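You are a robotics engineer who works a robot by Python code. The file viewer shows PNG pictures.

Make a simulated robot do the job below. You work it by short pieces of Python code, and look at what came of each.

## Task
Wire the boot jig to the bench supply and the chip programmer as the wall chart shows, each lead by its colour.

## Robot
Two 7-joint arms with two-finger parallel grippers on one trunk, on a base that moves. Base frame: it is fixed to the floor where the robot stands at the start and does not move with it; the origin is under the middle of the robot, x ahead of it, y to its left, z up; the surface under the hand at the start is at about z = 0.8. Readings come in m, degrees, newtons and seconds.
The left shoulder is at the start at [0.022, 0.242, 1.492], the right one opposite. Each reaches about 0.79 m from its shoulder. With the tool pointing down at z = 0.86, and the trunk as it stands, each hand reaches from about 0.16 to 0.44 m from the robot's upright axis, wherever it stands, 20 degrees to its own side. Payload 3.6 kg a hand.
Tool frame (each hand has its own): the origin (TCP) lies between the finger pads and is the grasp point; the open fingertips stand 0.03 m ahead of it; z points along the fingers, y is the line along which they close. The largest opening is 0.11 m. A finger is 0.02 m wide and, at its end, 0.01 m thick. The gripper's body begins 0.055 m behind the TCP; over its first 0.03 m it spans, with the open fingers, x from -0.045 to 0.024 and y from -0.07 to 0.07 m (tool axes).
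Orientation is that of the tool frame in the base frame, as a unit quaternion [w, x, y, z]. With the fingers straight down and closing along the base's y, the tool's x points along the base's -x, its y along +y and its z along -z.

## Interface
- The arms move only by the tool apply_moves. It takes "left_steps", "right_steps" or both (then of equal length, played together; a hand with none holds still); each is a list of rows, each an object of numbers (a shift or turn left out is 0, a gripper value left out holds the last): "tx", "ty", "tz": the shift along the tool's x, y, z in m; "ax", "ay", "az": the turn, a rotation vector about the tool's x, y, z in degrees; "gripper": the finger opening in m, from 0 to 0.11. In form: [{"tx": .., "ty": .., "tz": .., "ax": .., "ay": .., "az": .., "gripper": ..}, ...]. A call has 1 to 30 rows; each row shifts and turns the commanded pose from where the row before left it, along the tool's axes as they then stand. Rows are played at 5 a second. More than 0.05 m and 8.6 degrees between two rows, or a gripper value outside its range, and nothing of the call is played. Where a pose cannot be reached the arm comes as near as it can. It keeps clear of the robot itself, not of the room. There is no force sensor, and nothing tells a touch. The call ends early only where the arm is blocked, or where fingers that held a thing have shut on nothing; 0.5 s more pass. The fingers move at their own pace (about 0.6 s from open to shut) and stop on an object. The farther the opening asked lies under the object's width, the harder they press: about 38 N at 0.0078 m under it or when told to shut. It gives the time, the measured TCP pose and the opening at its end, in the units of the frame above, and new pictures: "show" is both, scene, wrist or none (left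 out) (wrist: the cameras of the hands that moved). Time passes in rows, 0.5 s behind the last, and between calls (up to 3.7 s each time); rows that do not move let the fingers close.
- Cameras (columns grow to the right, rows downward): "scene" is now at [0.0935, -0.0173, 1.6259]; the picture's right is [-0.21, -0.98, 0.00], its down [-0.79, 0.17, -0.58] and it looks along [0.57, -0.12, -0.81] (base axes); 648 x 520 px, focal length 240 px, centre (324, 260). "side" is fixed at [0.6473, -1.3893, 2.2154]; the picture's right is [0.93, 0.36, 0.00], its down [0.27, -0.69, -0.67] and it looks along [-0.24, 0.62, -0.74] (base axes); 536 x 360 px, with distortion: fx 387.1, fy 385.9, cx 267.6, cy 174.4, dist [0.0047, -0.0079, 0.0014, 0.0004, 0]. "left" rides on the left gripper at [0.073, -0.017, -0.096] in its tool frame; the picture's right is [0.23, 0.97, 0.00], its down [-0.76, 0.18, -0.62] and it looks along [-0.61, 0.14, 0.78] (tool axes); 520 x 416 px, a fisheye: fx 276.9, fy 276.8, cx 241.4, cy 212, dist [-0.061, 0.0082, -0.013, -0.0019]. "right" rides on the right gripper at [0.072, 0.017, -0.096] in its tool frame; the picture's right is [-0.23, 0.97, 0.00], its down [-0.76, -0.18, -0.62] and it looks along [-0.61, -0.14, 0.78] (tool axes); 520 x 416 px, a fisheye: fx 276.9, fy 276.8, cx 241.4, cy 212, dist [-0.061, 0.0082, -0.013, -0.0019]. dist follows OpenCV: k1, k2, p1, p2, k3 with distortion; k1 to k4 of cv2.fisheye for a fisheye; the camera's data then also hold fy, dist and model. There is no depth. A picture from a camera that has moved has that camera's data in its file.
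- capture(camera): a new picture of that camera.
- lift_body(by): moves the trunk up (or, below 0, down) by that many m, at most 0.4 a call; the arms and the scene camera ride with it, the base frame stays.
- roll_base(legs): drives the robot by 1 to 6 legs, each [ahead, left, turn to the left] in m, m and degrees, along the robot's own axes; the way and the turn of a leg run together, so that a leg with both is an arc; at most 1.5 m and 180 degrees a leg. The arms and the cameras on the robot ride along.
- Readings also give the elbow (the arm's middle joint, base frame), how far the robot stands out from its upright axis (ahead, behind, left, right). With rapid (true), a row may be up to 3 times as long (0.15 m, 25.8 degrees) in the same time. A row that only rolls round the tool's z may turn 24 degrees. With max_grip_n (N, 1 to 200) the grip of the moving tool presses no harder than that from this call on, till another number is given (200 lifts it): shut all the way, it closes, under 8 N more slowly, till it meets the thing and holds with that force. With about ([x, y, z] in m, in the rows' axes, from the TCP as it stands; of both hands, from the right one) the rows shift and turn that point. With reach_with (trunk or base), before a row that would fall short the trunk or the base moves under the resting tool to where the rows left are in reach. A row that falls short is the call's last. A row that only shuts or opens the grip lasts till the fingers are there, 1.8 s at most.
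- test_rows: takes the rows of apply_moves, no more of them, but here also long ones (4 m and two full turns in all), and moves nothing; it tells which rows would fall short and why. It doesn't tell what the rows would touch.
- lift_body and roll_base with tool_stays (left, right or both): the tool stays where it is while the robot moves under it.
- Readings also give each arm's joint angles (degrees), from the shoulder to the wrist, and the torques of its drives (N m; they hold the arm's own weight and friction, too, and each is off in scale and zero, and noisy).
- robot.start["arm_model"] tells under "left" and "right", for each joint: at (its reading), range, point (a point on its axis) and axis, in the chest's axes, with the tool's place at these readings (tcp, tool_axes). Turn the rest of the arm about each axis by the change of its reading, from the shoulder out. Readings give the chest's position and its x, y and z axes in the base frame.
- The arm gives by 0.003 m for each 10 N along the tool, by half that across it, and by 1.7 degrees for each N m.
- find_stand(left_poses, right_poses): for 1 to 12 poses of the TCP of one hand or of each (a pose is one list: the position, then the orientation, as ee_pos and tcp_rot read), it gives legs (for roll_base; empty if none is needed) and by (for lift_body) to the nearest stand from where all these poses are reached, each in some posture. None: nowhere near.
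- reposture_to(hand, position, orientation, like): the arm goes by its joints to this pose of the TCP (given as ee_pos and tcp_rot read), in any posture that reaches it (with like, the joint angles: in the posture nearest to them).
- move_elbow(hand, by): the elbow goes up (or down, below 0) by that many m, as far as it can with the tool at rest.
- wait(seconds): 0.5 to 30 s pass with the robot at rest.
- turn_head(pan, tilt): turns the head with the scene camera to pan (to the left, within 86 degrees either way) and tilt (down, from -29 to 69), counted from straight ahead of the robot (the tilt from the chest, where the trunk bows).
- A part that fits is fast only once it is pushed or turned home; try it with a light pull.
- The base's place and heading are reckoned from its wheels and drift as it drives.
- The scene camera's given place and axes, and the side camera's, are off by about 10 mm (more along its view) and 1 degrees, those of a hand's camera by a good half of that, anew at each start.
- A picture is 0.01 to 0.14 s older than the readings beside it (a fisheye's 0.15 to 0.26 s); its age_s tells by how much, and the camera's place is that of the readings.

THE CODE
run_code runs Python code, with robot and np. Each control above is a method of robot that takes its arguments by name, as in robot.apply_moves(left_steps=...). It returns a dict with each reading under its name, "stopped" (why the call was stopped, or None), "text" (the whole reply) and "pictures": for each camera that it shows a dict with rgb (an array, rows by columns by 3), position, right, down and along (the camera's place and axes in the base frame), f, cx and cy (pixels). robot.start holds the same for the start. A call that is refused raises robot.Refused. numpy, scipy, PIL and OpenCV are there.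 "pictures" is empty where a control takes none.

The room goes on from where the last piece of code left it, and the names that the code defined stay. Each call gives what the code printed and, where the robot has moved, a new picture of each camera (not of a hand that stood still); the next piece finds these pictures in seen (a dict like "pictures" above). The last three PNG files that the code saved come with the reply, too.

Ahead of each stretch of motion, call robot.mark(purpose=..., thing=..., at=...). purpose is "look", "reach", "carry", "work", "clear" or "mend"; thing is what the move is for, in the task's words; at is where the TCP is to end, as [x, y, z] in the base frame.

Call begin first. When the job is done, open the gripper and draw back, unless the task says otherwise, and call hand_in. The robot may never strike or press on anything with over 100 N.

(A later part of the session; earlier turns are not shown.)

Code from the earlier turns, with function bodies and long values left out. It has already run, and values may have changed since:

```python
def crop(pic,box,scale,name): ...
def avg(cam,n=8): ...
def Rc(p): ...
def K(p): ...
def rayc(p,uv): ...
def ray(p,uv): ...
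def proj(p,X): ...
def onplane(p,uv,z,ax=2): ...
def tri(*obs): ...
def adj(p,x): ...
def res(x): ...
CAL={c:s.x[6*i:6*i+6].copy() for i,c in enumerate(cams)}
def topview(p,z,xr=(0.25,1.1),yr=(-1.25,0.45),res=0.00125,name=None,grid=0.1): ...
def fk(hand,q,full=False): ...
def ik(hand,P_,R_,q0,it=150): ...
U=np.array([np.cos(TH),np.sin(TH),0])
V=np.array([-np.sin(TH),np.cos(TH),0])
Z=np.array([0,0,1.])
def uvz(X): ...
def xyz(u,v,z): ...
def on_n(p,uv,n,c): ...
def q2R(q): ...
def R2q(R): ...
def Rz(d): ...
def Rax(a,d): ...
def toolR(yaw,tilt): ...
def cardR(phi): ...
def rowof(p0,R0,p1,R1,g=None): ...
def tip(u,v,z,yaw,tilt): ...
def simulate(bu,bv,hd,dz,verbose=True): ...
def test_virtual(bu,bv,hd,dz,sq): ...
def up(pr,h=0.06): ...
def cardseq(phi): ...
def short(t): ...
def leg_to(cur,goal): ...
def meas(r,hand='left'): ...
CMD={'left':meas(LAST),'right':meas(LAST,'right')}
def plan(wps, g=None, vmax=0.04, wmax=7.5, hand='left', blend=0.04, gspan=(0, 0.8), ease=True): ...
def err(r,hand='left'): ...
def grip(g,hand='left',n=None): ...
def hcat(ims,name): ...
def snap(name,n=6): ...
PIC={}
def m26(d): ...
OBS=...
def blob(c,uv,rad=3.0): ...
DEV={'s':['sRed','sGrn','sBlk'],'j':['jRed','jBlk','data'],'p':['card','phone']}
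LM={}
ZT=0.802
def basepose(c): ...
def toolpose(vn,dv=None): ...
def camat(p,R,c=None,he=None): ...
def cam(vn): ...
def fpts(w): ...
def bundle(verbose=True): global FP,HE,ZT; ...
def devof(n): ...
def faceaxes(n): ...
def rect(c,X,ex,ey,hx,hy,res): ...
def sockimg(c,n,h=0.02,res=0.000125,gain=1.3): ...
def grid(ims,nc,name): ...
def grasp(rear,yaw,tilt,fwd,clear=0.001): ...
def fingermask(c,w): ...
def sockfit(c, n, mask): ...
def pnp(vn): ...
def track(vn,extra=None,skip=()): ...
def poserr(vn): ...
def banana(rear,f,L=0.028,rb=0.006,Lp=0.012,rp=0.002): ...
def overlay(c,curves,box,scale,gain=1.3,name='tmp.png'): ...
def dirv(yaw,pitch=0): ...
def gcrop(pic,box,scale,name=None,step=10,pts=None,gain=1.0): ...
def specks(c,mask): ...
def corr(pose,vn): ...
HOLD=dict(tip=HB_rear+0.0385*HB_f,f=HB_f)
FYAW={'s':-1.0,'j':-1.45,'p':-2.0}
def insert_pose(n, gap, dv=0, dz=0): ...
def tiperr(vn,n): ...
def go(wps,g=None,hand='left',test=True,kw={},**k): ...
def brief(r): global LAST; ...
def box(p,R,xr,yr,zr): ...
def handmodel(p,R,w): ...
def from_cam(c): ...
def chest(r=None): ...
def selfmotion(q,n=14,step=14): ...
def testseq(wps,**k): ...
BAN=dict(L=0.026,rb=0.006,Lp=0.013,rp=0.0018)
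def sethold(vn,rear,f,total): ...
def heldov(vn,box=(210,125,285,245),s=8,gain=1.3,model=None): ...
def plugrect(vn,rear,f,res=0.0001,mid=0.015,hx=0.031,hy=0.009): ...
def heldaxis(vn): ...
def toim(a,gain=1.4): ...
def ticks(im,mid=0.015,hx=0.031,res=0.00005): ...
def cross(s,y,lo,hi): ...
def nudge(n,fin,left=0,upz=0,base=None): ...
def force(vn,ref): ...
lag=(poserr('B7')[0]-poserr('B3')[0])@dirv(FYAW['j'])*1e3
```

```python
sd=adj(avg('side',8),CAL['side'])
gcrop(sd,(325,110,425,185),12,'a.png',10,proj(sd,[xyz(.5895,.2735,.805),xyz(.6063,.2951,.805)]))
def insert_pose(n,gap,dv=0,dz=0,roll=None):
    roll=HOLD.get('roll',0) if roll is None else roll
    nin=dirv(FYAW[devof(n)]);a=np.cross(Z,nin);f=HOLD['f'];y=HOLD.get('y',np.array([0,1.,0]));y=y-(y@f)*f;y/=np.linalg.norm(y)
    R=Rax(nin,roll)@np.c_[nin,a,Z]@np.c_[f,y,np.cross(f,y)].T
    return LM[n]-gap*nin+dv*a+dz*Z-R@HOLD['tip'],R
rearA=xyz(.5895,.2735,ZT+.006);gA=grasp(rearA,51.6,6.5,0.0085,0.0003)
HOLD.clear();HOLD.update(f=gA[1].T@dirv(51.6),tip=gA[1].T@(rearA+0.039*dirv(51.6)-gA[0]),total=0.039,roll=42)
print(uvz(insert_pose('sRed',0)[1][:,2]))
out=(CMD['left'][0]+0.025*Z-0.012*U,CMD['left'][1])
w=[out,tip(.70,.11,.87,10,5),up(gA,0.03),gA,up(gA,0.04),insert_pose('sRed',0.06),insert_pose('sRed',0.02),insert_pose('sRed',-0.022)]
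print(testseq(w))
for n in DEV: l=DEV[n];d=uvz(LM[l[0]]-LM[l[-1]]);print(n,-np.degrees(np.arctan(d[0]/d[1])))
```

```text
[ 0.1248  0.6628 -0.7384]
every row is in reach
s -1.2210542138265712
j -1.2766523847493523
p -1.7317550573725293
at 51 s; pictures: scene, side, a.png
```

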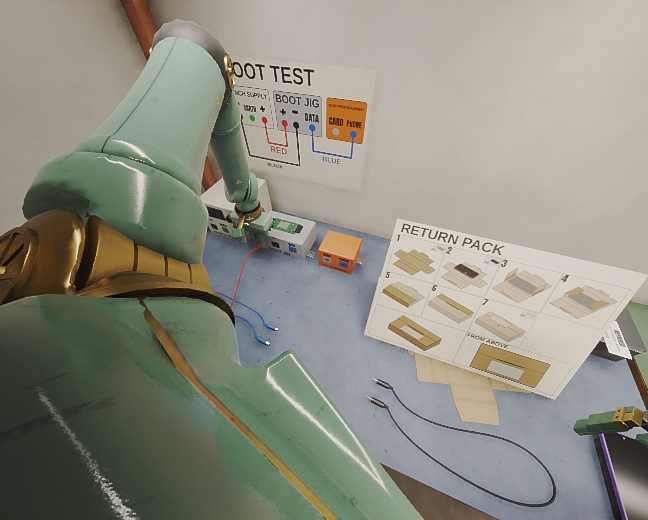

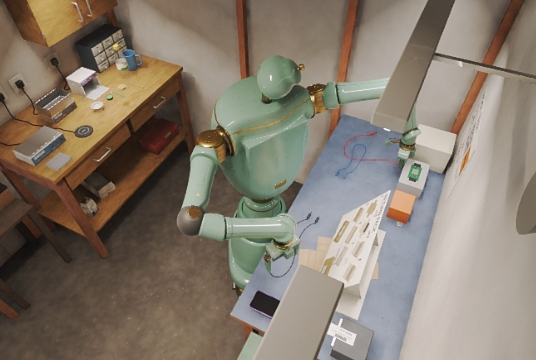

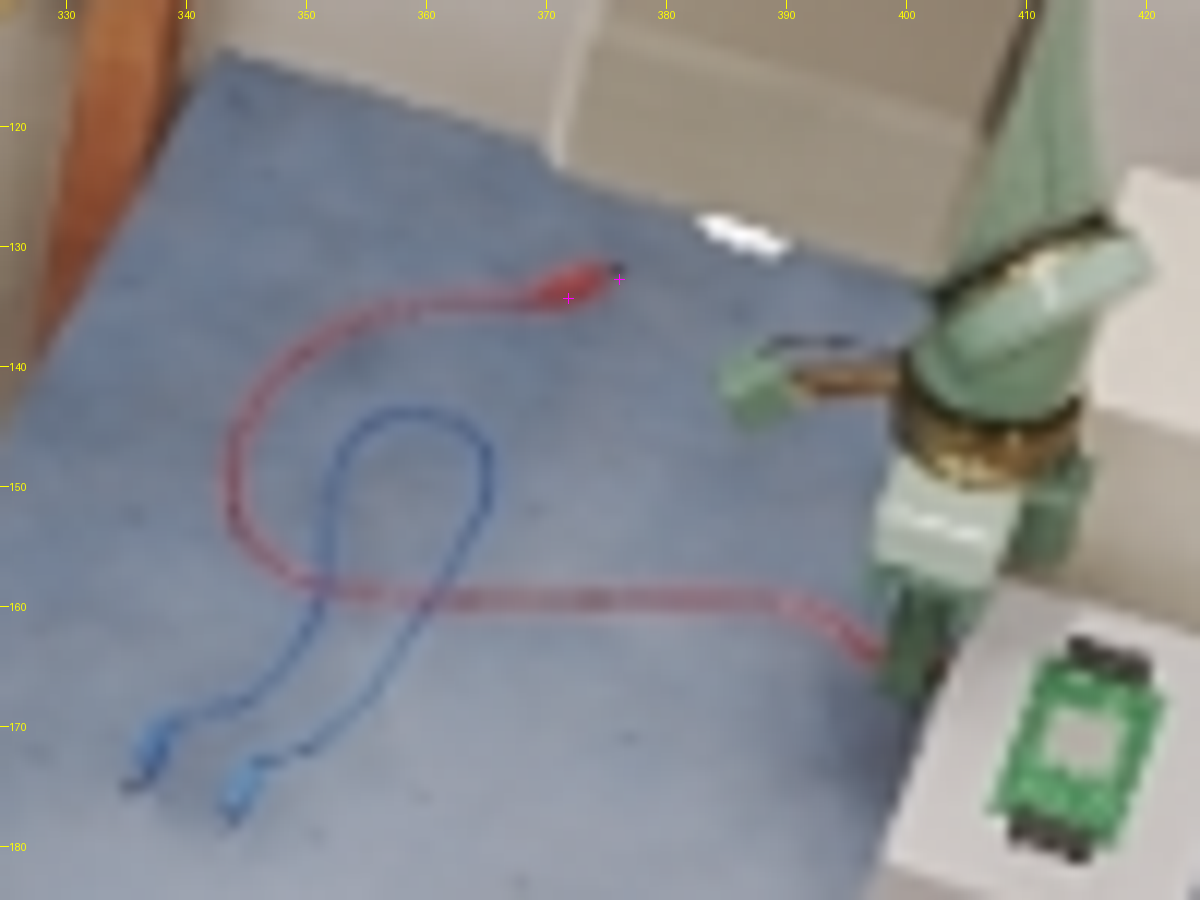

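```python
FYAW={'s':-1.2,'j':-1.3,'p':-1.8}
robot.mark(purpose='clear',thing='red lead, first plug',at=out[0].tolist())
r=grip(0.027);c=snap('B9');track('B9')
robot.mark(purpose='reach',thing='red lead, second plug',at=gA[0].tolist())
r=go([out,tip(.70,.11,.875,10,5),up(gA,0.045),up(gA,0.018)],blend=0.03);c=snap('preA');track('preA')
nj=dirv(FYAW['j'])
hcat([overlay(cam('B9'),banana(LM['jRed']-0.026*nj,nj,**BAN),(205,115,285,235),8,2),overlay(cam('preA'),banana(rearA,dirv(51.6),**BAN),(205,115,285,235),8)],'a.png')
grid([ticks(toim(plugrect('B9',LM['jRed']-0.026*nj,nj,res=0.00005),2.5)),ticks(toim(plugrect('preA',rearA,dirv(51.6),res=0.00005)))],1,'b.png')
```

```text
t 52.2 stopped None w 0.0262 q [-57.6, 130.2, -27.1, 87.3, 17.5, 20.8, 127.0] tau [10.23, 4.93, -1.73, -4.02, 0.19, -0.18, 0.15] elbow [0.67 0.   1.32]
  err [-0.878  -0.9005  1.1835] [-0.142  -0.1445 -0.4508]
B9 tracked 22 ['data', 'sBlk', 'sGrn', 'sRed']
t 54.9 stopped None w 0.0262 q [-7.9, 105.0, -84.8, 86.5, 33.6, 17.8, 132.2] tau [1.14, 15.32, -2.06, -4.08, 0.26, -0.2, 0.13] elbow [0.55 0.14 1.3 ]
  rows 11 tcp uvz [0.5937 0.2779 0.8502] err mm/deg [1.0597 0.4304 2.045 ] [-0.6725  0.1673 -0.0027]
preA tracked 18 []
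at 55 s; pictures: scene, left, side, a.png, b.png
```

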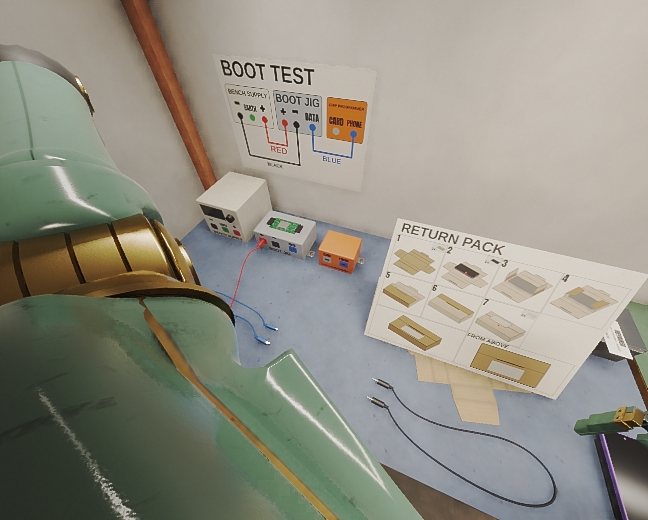

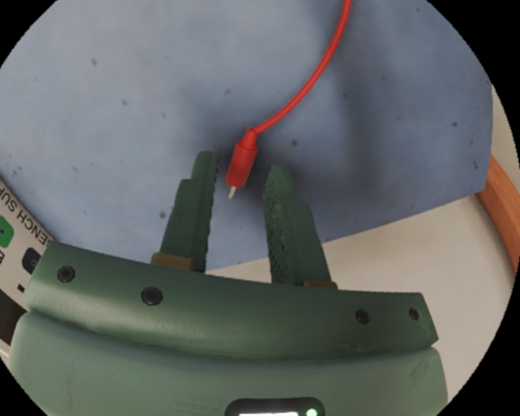

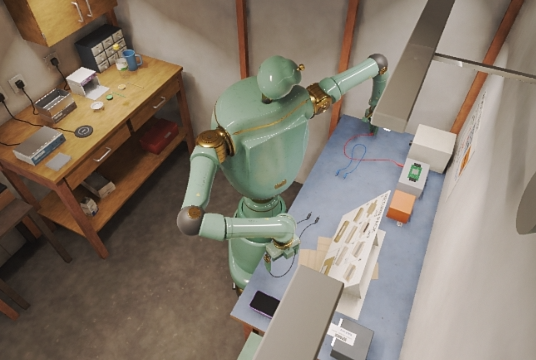

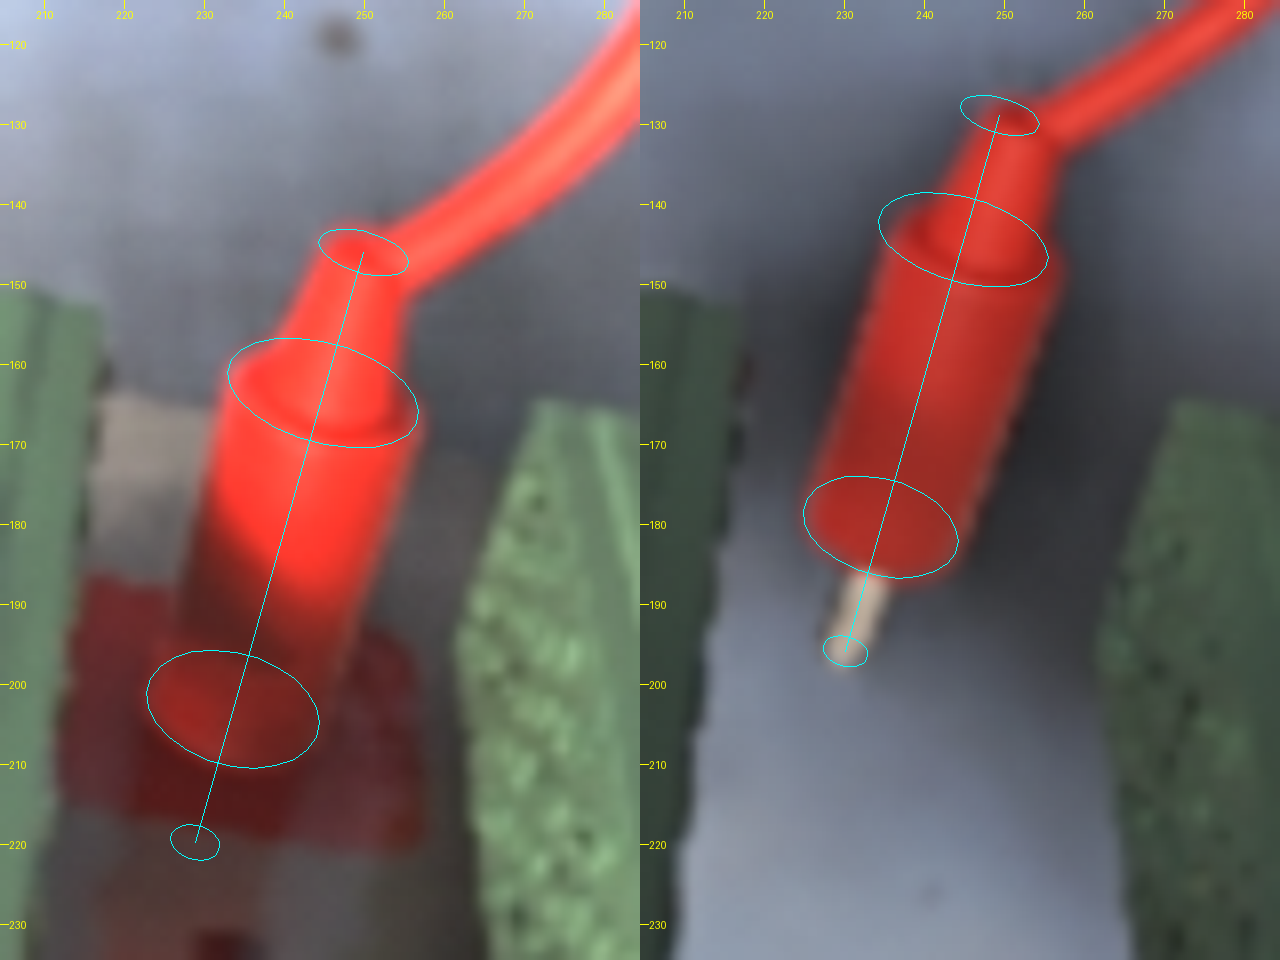

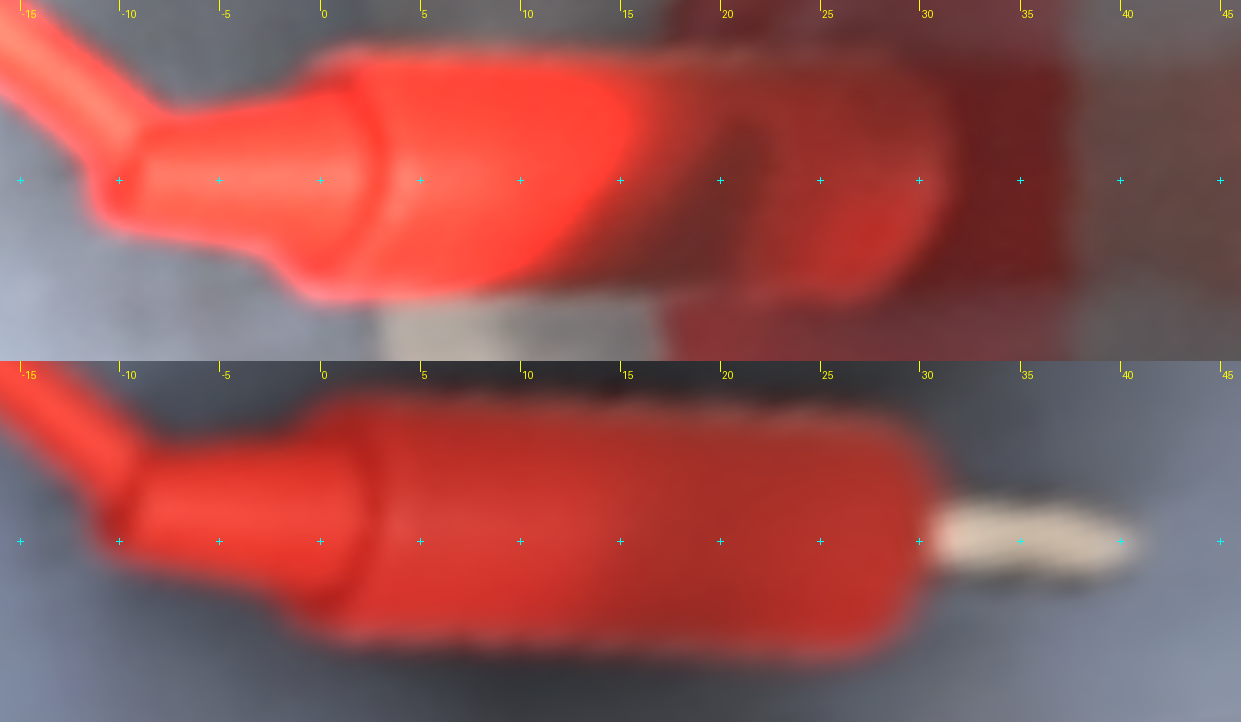

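```python
rearA=rearA+0.0011*dirv(51.6+90);yawA=49.9
gA=grasp(rearA,yawA,6.5,0.009,0.0)
r=go([corr(gA,'preA')],vmax=0.012);c=snap('atA');track('atA');d=toolpose('atA')[0]-gA[0];print('off grasp',uvz(d)*1e3)
assert d[2]<0.0018 and np.hypot(*d[:2])<0.003
r=grip(0.0);c=snap('gripA');track('gripA');sethold('gripA',rearA,dirv(yawA),0.039);HOLD['roll']=42
grid([ticks(toim(plugrect(*it,res=0.00005))) for it in [('atA',rearA,dirv(yawA)),('gripA',*heldaxis('gripA'))]],1,'a.png')
```

```text
t 55.9 stopped None w 0.0263 q [-6.3, 101.9, -85.0, 84.7, 34.7, 14.5, 130.3] tau [0.67, 12.17, -2.67, -3.13, 0.12, -0.1, 0.13] elbow [0.55 0.15 1.28]
  rows 4 tcp uvz [0.5928 0.2771 0.8303] err mm/deg [0.9661 0.0289 2.2474] [-0.21   -0.1498 -0.078 ]
atA tracked 16 []
off grasp [ 0.431  -0.164   1.2371]
t 56.5 stopped None w 0.01 q [-5.8, 102.0, -85.3, 85.0, 35.3, 14.4, 129.8] tau [-0.31, 12.42, -3.77, -3.87, 0.09, -0.54, 0.12] elbow [0.55 0.15 1.29]
  err [ 0.5932 -0.3042  3.3474] [-0.3606 -0.3566 -0.0939]
gripA tracked 17 []
in hand before centring [0.0085 0.0018 0.0253] [-0.9925  0.0016  0.1225]
at 57 s; pictures: scene, left, side, a.png
```

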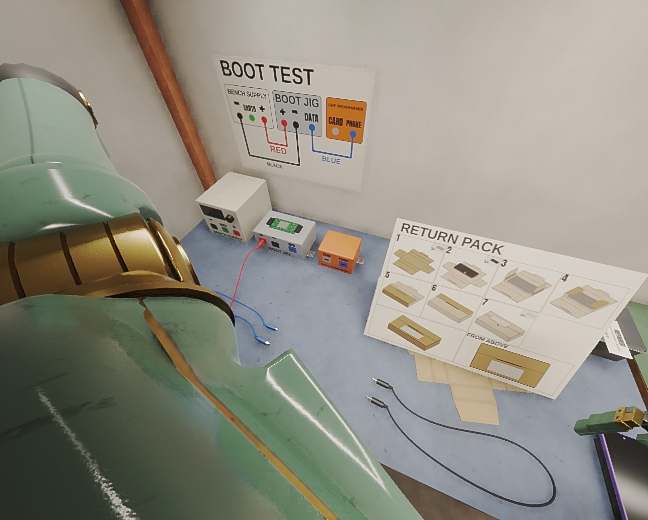

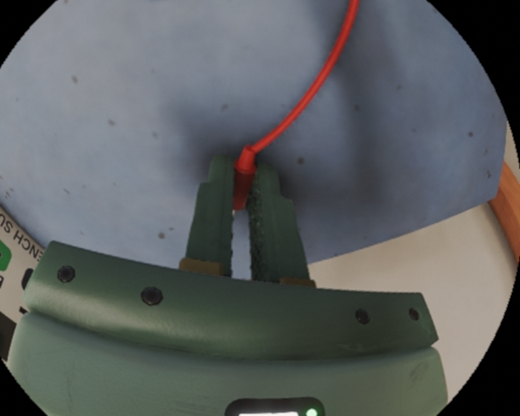

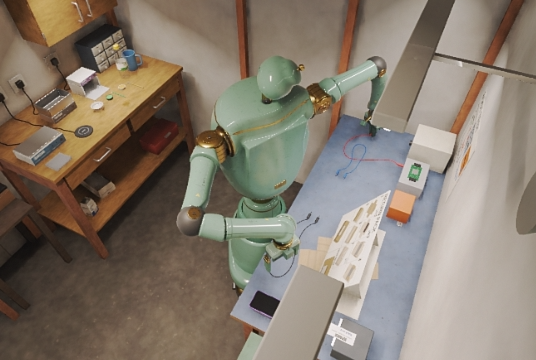

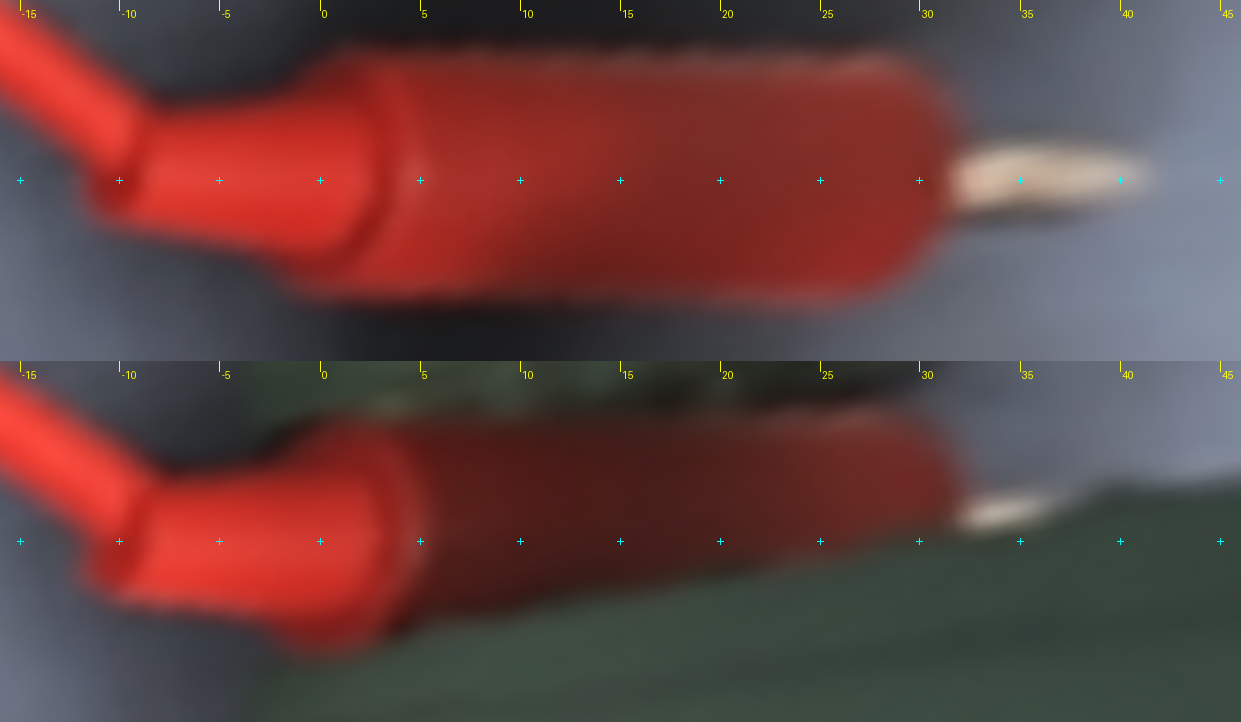

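```python
robot.mark(purpose='carry',thing='red lead, to the bench supply + socket',at=insert_pose('sRed',0.002)[0].tolist())
r=go([(CMD['left'][0]+0.02*Z+0.008*U-0.003*V,CMD['left'][1])],vmax=0.015);c=snap('A1');track('A1')
grid([ticks(toim(plugrect(v,*heldaxis(v),res=0.00005))) for v in ('gripA','A1')],1,'a.png')
```

```text
t 57.6 stopped None w 0.01 q [-8.1, 105.2, -83.2, 87.5, 33.9, 14.9, 131.8] tau [1.33, 15.35, -2.18, -4.73, 0.11, -0.07, 0.13] elbow [0.56 0.14 1.3 ]
  rows 3 tcp uvz [0.5995 0.2744 0.8465] err mm/deg [-0.3754  0.2876 -1.5526] [-0.21   -0.1498 -0.078 ]
A1 tracked 18 []
at 58 s; pictures: scene, left, side, a.png
```

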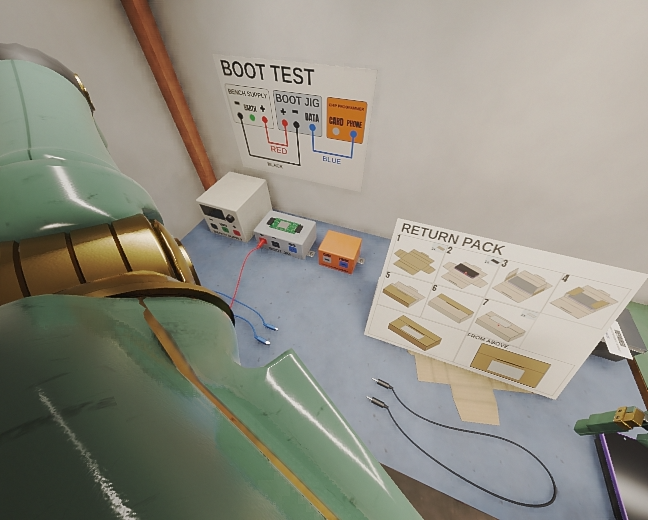

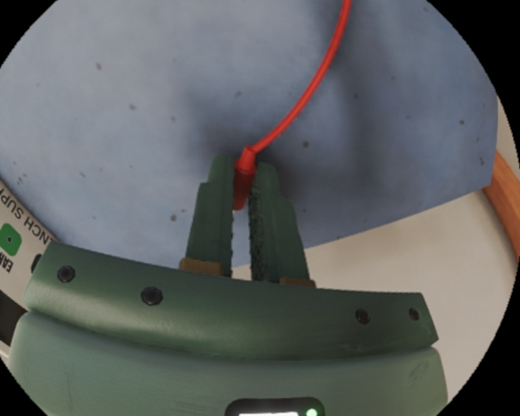

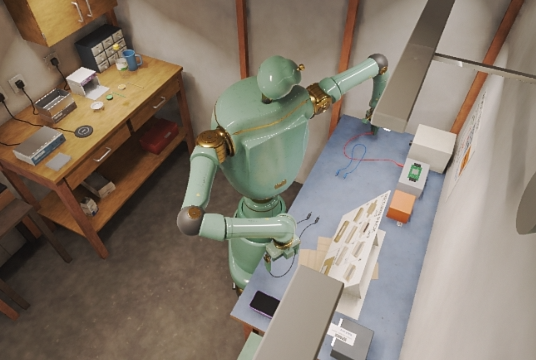

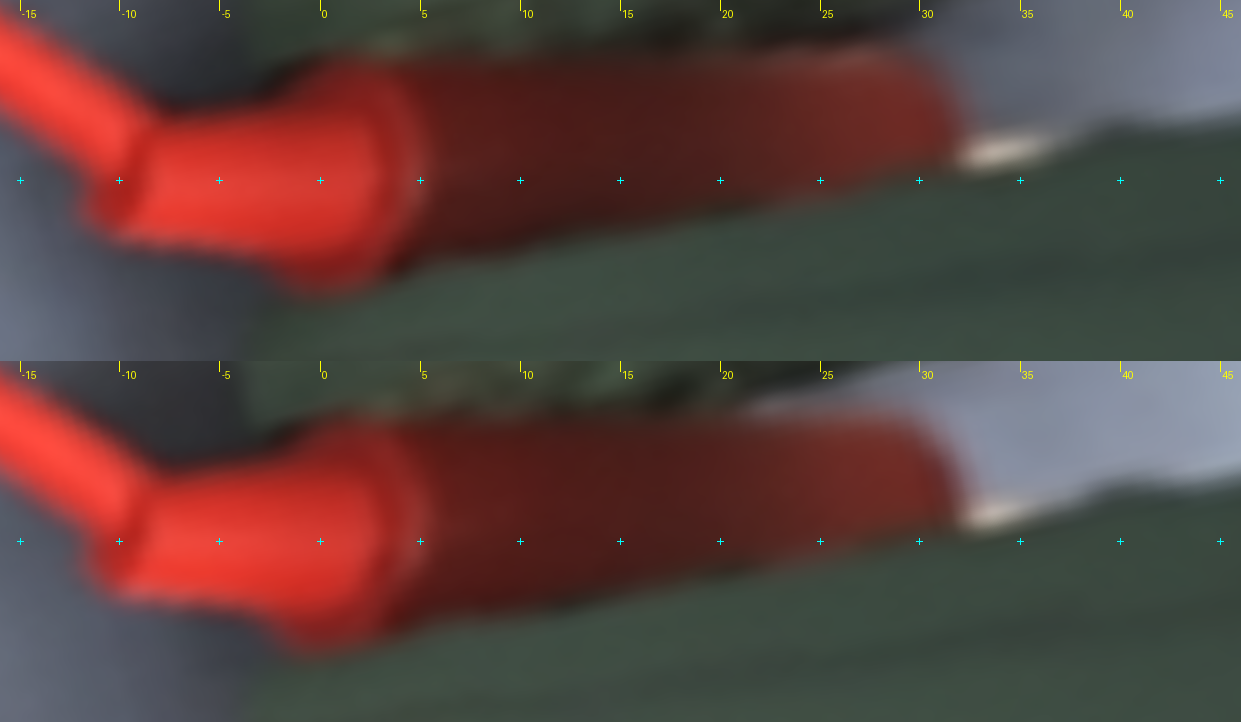

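```python
HOLD['tip']=HOLD['tip']+0.0002*HOLD['f']+0.0003*np.cross(HOLD['f'],[0,1,0])
r=go([(CMD['left'][0]+0.022*Z+0.015*U-0.008*V,CMD['left'][1]),up(insert_pose('sRed',0.045),0.002),insert_pose('sRed',0.018)],vmax=0.025,blend=0.02);c=snap('A2');track('A2');tiperr('A2','sRed')
def clearances(p,R):
    n=dirv(FYAW['s']);a=np.cross(Z,n)
    for nm,t in dict(bodyL=(-.024,.065,-.055),bodyR=(-.024,-.065,-.055),boxL=(-.045,.02,-.055),boxR=(-.045,-.02,-.055),fingL=(-.0125,.026,-.02)).items():
        d=p+R@np.array(t)-LM['sRed'];print(nm,np.round(np.array([d@n,d@a,d[2]])*1e3),end='; ')
    print()
clearances(*insert_pose('sRed',-0.0135))
grid([ticks(toim(plugrect(v,*heldaxis(v),res=0.00005))) for v in ('A1',)],1,'b.png')
def plugrect(vn,rear,f,res=0.0001,mid=0.015,hx=0.031,hy=0.009,a=None):
    if a is None:a=np.cross(Z,f);a/=np.linalg.norm(a)
    return rect(cam(vn),rear+mid*f,f,-a,hx,hy,res)
def heldrect(vn,gain=1.4,**k): return ticks(toim(plugrect(vn,*heldaxis(vn),res=0.00005,a=toolpose(vn)[1][:,1],**k),gain))
grid([heldrect('A1'),heldrect('A2')],1,'b.png');gcrop(c,(0,0,520,330),2.6,'a.png',20,list(OBS['A2'].values()))
grid([sockimg(cam('A2'),n,res=0.0001) for n in DEV['s']],3,'c.png')
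```

```text
t 60.7 stopped None w 0.01 q [-67.6, 128.7, -16.4, 94.8, 70.0, -42.6, 104.0] tau [9.9, 3.09, -1.91, -3.19, 0.03, -0.71, 0.22] elbow [0.67 0.   1.29]
  rows 13 tcp uvz [0.7447 0.1644 0.859 ] err mm/deg [-2.1503 -1.1941  0.8057] [-0.3578 -0.2773 -0.1848]
A2 tracked 6 []
A2 tip in -19.5 left -1.34 up 0.93 mm; yaw -0.20 pitch 0.23 roll 38.11
bodyL [ -3.  -7. 105.]; bodyR [  -3. -104.   18.]; boxL [ 18. -43.  77.]; boxR [ 18. -72.  51.]; fingL [-10. -12.  53.];
at 61 s; pictures: scene, left, side, b.png, a.png, c.png
```

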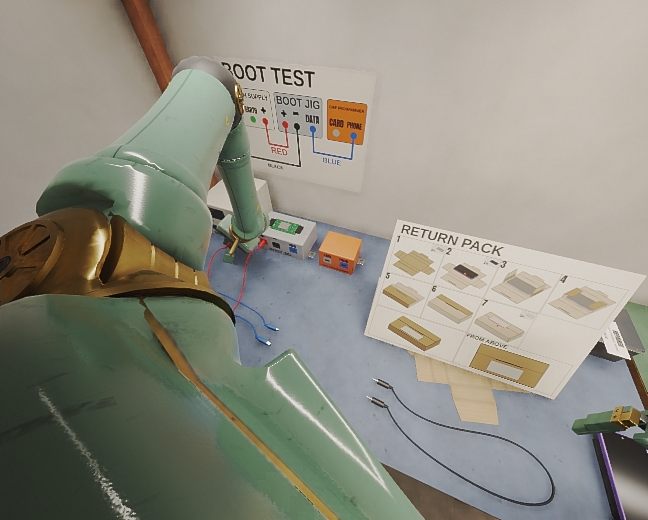

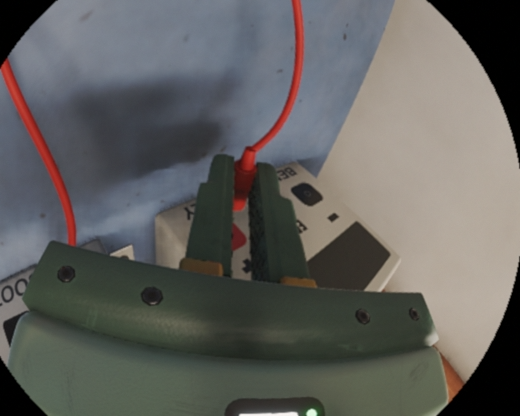

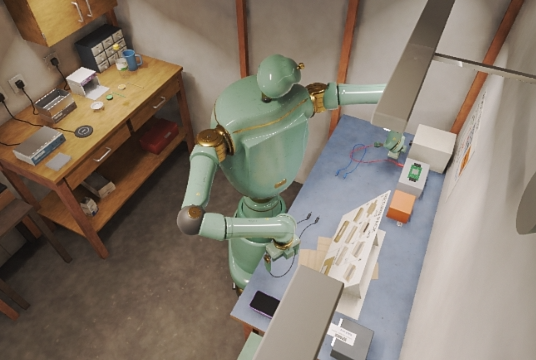

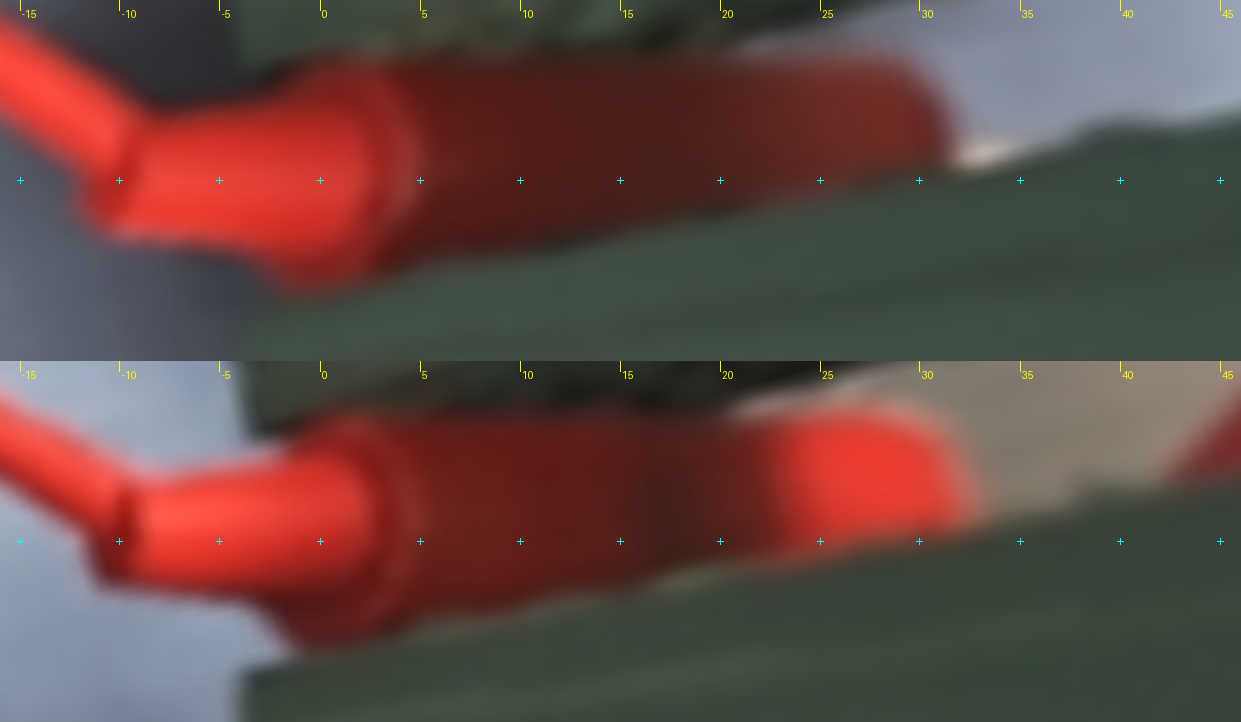

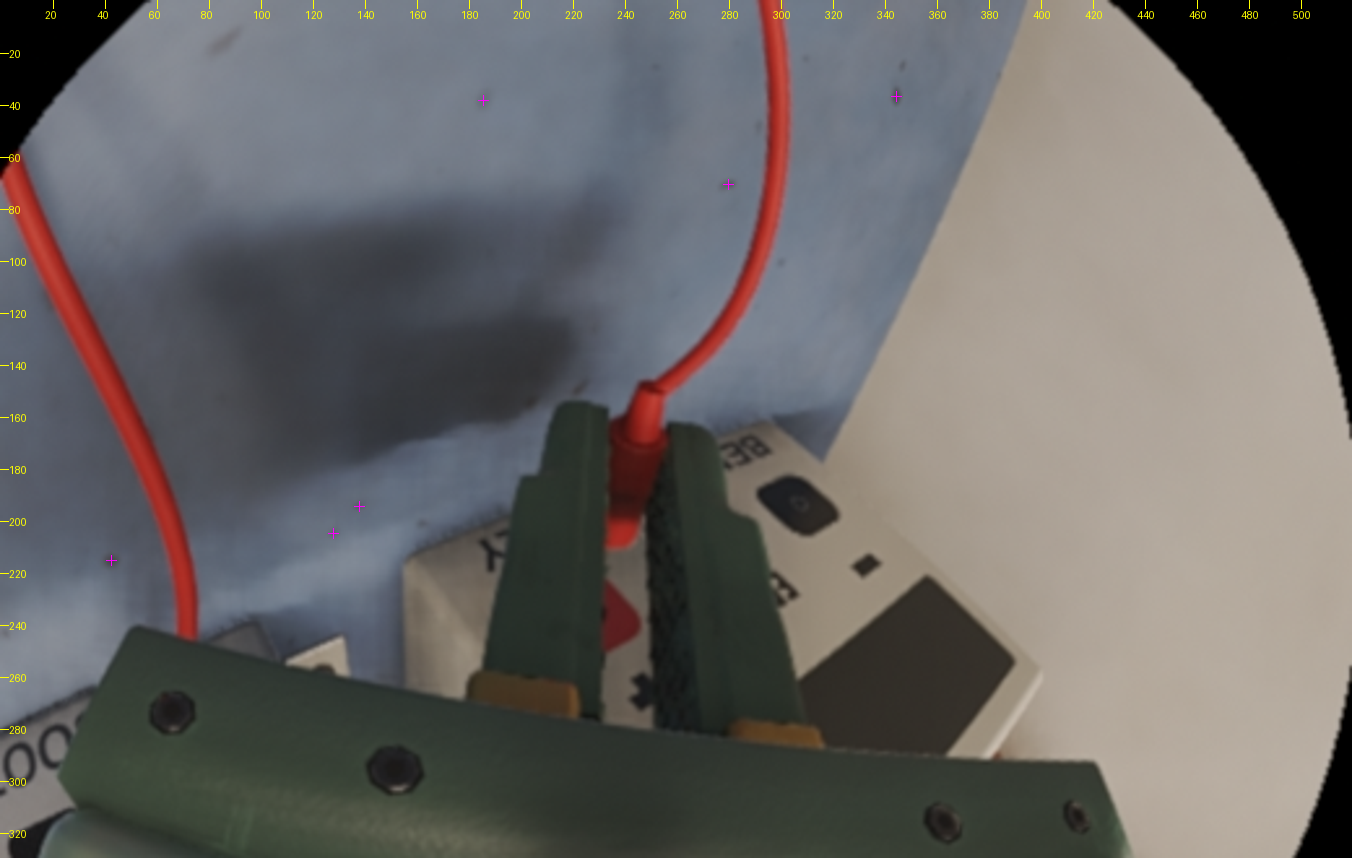

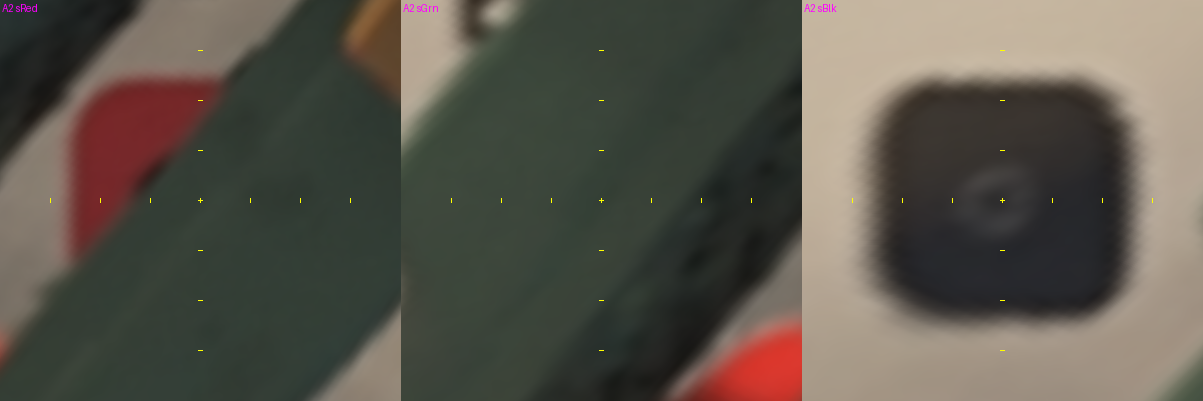

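```python
w=[corr(insert_pose('sRed',g),'A2') for g in (0.0035,-0.005,-0.013,-0.021)]
rows,path=plan(w,vmax=0.003);t=robot.test_rows(left_steps=rows)['text'];print(t)
assert 'every' in t
r=go([w[0]],vmax=0.01);c=snap('A3');track('A3');tiperr('A3','sRed')
grid([heldrect('A2'),heldrect('A3')],1,'b.png');grid([sockimg(cam('A3'),n,res=0.0001) for n in DEV['s']],3,'c.png')
```

```text
left hand would fall short: row 12 (row 12: joint 1 at its end (1 is at the shoulder); short by 0.003 m and 0.0 degrees; another posture of the arm reaches the last pose; with reach_with the robot looks for a place from which the rows are in reach)
Traceback (most recent call last):
  File "code47", line 4, in <module>
    assert 'every' in t
           ^^^^^^^^^^^^
AssertionError
at 61 s; pictures: scene, side
```

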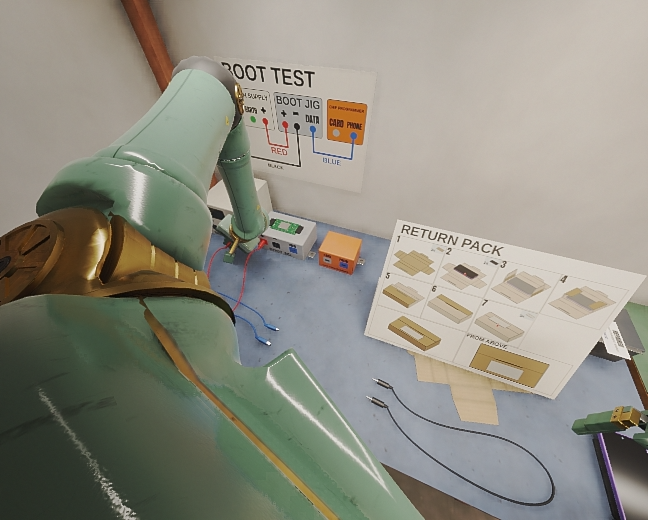

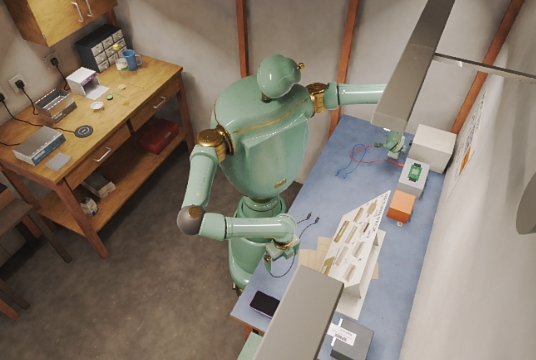

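```python
print(uvz(LAST['left_elbow']));selfmotion(LAST['left_joint angles'],16,14)
```

```text
[0.6714 0.0023 1.2857]
1 [-71. 136. -21.  95.  68. -34. 109.] [ 0.682 -0.027  1.279]
1 [-75. 143. -26.  95.  65. -27. 116.] [ 0.69 -0.06  1.27]
1 [-78. 148. -30.  95.  59. -21. 125.] [ 0.694 -0.087  1.259]
1 [-81. 151. -33.  95.  52. -16. 135.] [ 0.696 -0.107  1.248]
1 [-83. 154. -35.  95.  43. -14. 145.] [ 0.696 -0.121  1.239]
1 [-84. 156. -37.  95.  34. -12. 155.] [ 0.695 -0.13   1.232]
1 [-86. 157. -38.  95.  25. -11. 165.] [ 0.694 -0.138  1.227]
1 [-87. 159. -39.  95.  16. -10. 176.] [ 0.693 -0.144  1.221]
1 [-88. 160. -40.  95.   7. -10. 186.] [ 0.692 -0.15   1.216]
1 [-89. 161. -42.  95.  -2. -10. 197.] [ 0.691 -0.155  1.212]
1 [-90. 162. -43.  95. -11. -10. 207.] [ 0.689 -0.16   1.207]
1 [-91. 163. -44.  95. -20. -11. 218.] [ 0.688 -0.166  1.201]
1 [-93. 165. -46.  95. -28. -12. 229.] [ 0.685 -0.172  1.194]
1 [-94. 166. -47.  95. -36. -14. 240.] [ 0.682 -0.178  1.186]
1 [-97. 168. -50.  95. -43. -16. 251.] [ 0.678 -0.187  1.175]
1 [-100.  171.  -53.   95.  -48.  -20.  262.] [ 0.671 -0.196  1.161]
-1 [-64. 121. -11.  95.  71. -51.  99.] [0.655 0.034 1.282]
-1 [-62. 113.  -5.  95.  70. -60.  95.] [0.634 0.068 1.275]
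-1 [-61. 105.   2.  95.  69. -68.  92.] [0.611 0.097 1.262]
-1 [-64.  99.  11.  95.  68. -74.  89.] [0.59  0.117 1.247]
-1 [-72.  96.  22.  95.  67. -77.  87.] [0.578 0.127 1.238]
-1 [-81.  94.  33.  95.  67. -79.  86.] [0.573 0.131 1.233]
-1 [-90.  93.  43.  95.  67. -80.  86.] [0.569 0.133 1.229]
-1 [-100.   93.   53.   95.   67.  -81.   85.] [0.567 0.135 1.227]
-1 [-109.   93.   63.   95.   66.  -81.   85.] [0.565 0.136 1.226]
-1 [-119.   92.   73.   95.   66.  -81.   85.] [0.563 0.137 1.224]
-1 [-129.   92.   83.   95.   66.  -82.   85.] [0.562 0.138 1.223]
-1 [-138.   92.   94.   95.   66.  -82.   84.] [0.561 0.138 1.222]
-1 [-148.   92.  104.   95.   66.  -83.   84.] [0.559 0.139 1.22 ]
-1 [-158.   93.  114.   95.   66.  -83.   84.] [0.558 0.14  1.219]
-1 [-167.   93.  124.   95.   66.  -83.   84.] [0.556 0.141 1.217]
-1 [-177.   93.  134.   95.   65.  -84.   83.] [0.554 0.142 1.215]
at 61 s; pictures: none, as the robot has not moved
```

```python
for d in (0.01,0.02,0.03):
    rows,path=plan([up(CMD['left'],d)]+[up(x,d) for x in w]+[up(corr(insert_pose('sRed',-0.028),'A2'),d)],vmax=0.004,blend=0.001);print(d,short(robot.test_rows(left_steps=rows)['text']))
pc,A=chest()
for d in (0,0.015,0.03):
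    q,e,pts=ik('left',A.T@(w[-1][0]+d*Z-pc),A.T@w[-1][1],LAST['left_joint angles']);print(d,np.round(q),e)
```

```text
0.01 every row is in reach
0.02 every row is in reach
0.03 every row is in reach
0 [-64. 117.   1.  85.  79. -55.  86.] 0.04873078461488175
0.015 [-64. 114.   1.  87.  79. -60.  84.] 0.0013253191758674833
0.03 [-64. 131. -18.  89.  84. -40.  88.] 1.503740641255627e-05
at 61 s; pictures: scene, side
```

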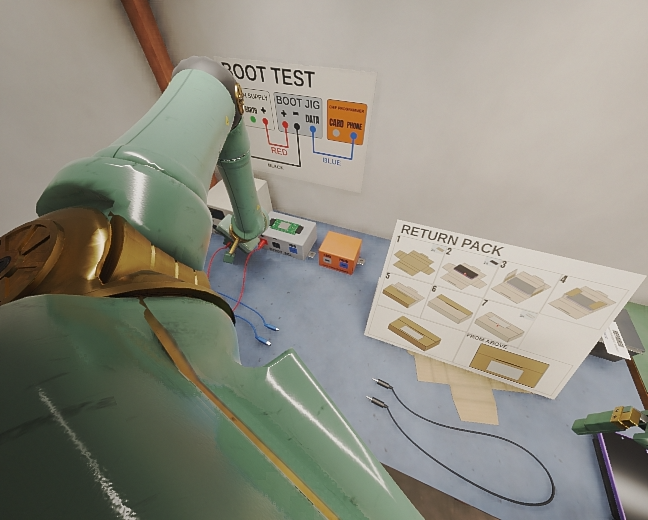

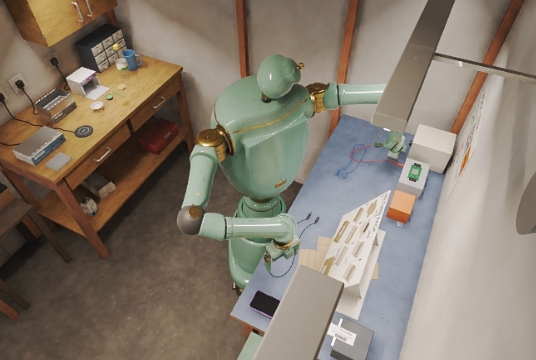

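```python
r=robot.lift_body(by=-0.025,tool_stays='left');brief(r);print(err(r),r['chest position'],r['right_ee_pos'])
c=snap('A2b');track('A2b');tiperr('A2b','sRed');assert np.linalg.norm(poserr('A2b')[0])<0.004
r=go([corr(insert_pose('sRed',0.004),'A2b')],vmax=0.01);c=snap('A3');track('A3');tiperr('A3','sRed')
print(testseq([nudge('sRed',k) for k in (5,10,15,20,26)]))
grid([heldrect('A2'),heldrect('A3')],1,'b.png');grid([sockimg(cam('A3'),n,res=0.0001) for n in DEV['s']],3,'c.png')
```

```text
t 61.8 stopped None w 0.01 q [-58.1, 127.0, -20.9, 99.2, 69.4, -45.2, 102.5] tau [8.68, 4.93, -1.14, -3.54, 0.0, -0.64, 0.18] elbow [0.67 0.02 1.28]
(array([-0.3825, -0.7414, -0.1943]), array([-0.2519, -0.1695, -0.1354])) [0.2231, -0.3398, 1.2312] [0.4312, -0.7287, 0.9546]
A2b tracked 12 []
A2b tip in -17.9 left -0.78 up 0.38 mm; yaw -0.13 pitch 0.22 roll 38.08
t 62.9 stopped None w 0.0101 q [-57.0, 123.2, -16.8, 96.1, 73.5, -49.8, 96.1] tau [9.41, 5.62, -0.84, -3.36, -0.03, -0.71, 0.21] elbow [0.66 0.03 1.28]
  rows 3 tcp uvz [0.7607 0.1643 0.8586] err mm/deg [-0.1254 -1.6092  0.7561] [-0.1334 -0.384  -0.242 ]
A3 tracked 4 []
A3 tip in -3.5 left -0.81 up 0.38 mm; yaw -0.10 pitch 0.12 roll 38.46
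every row is in reach
at 63 s; pictures: scene, right, left, side, b.png, c.png
```

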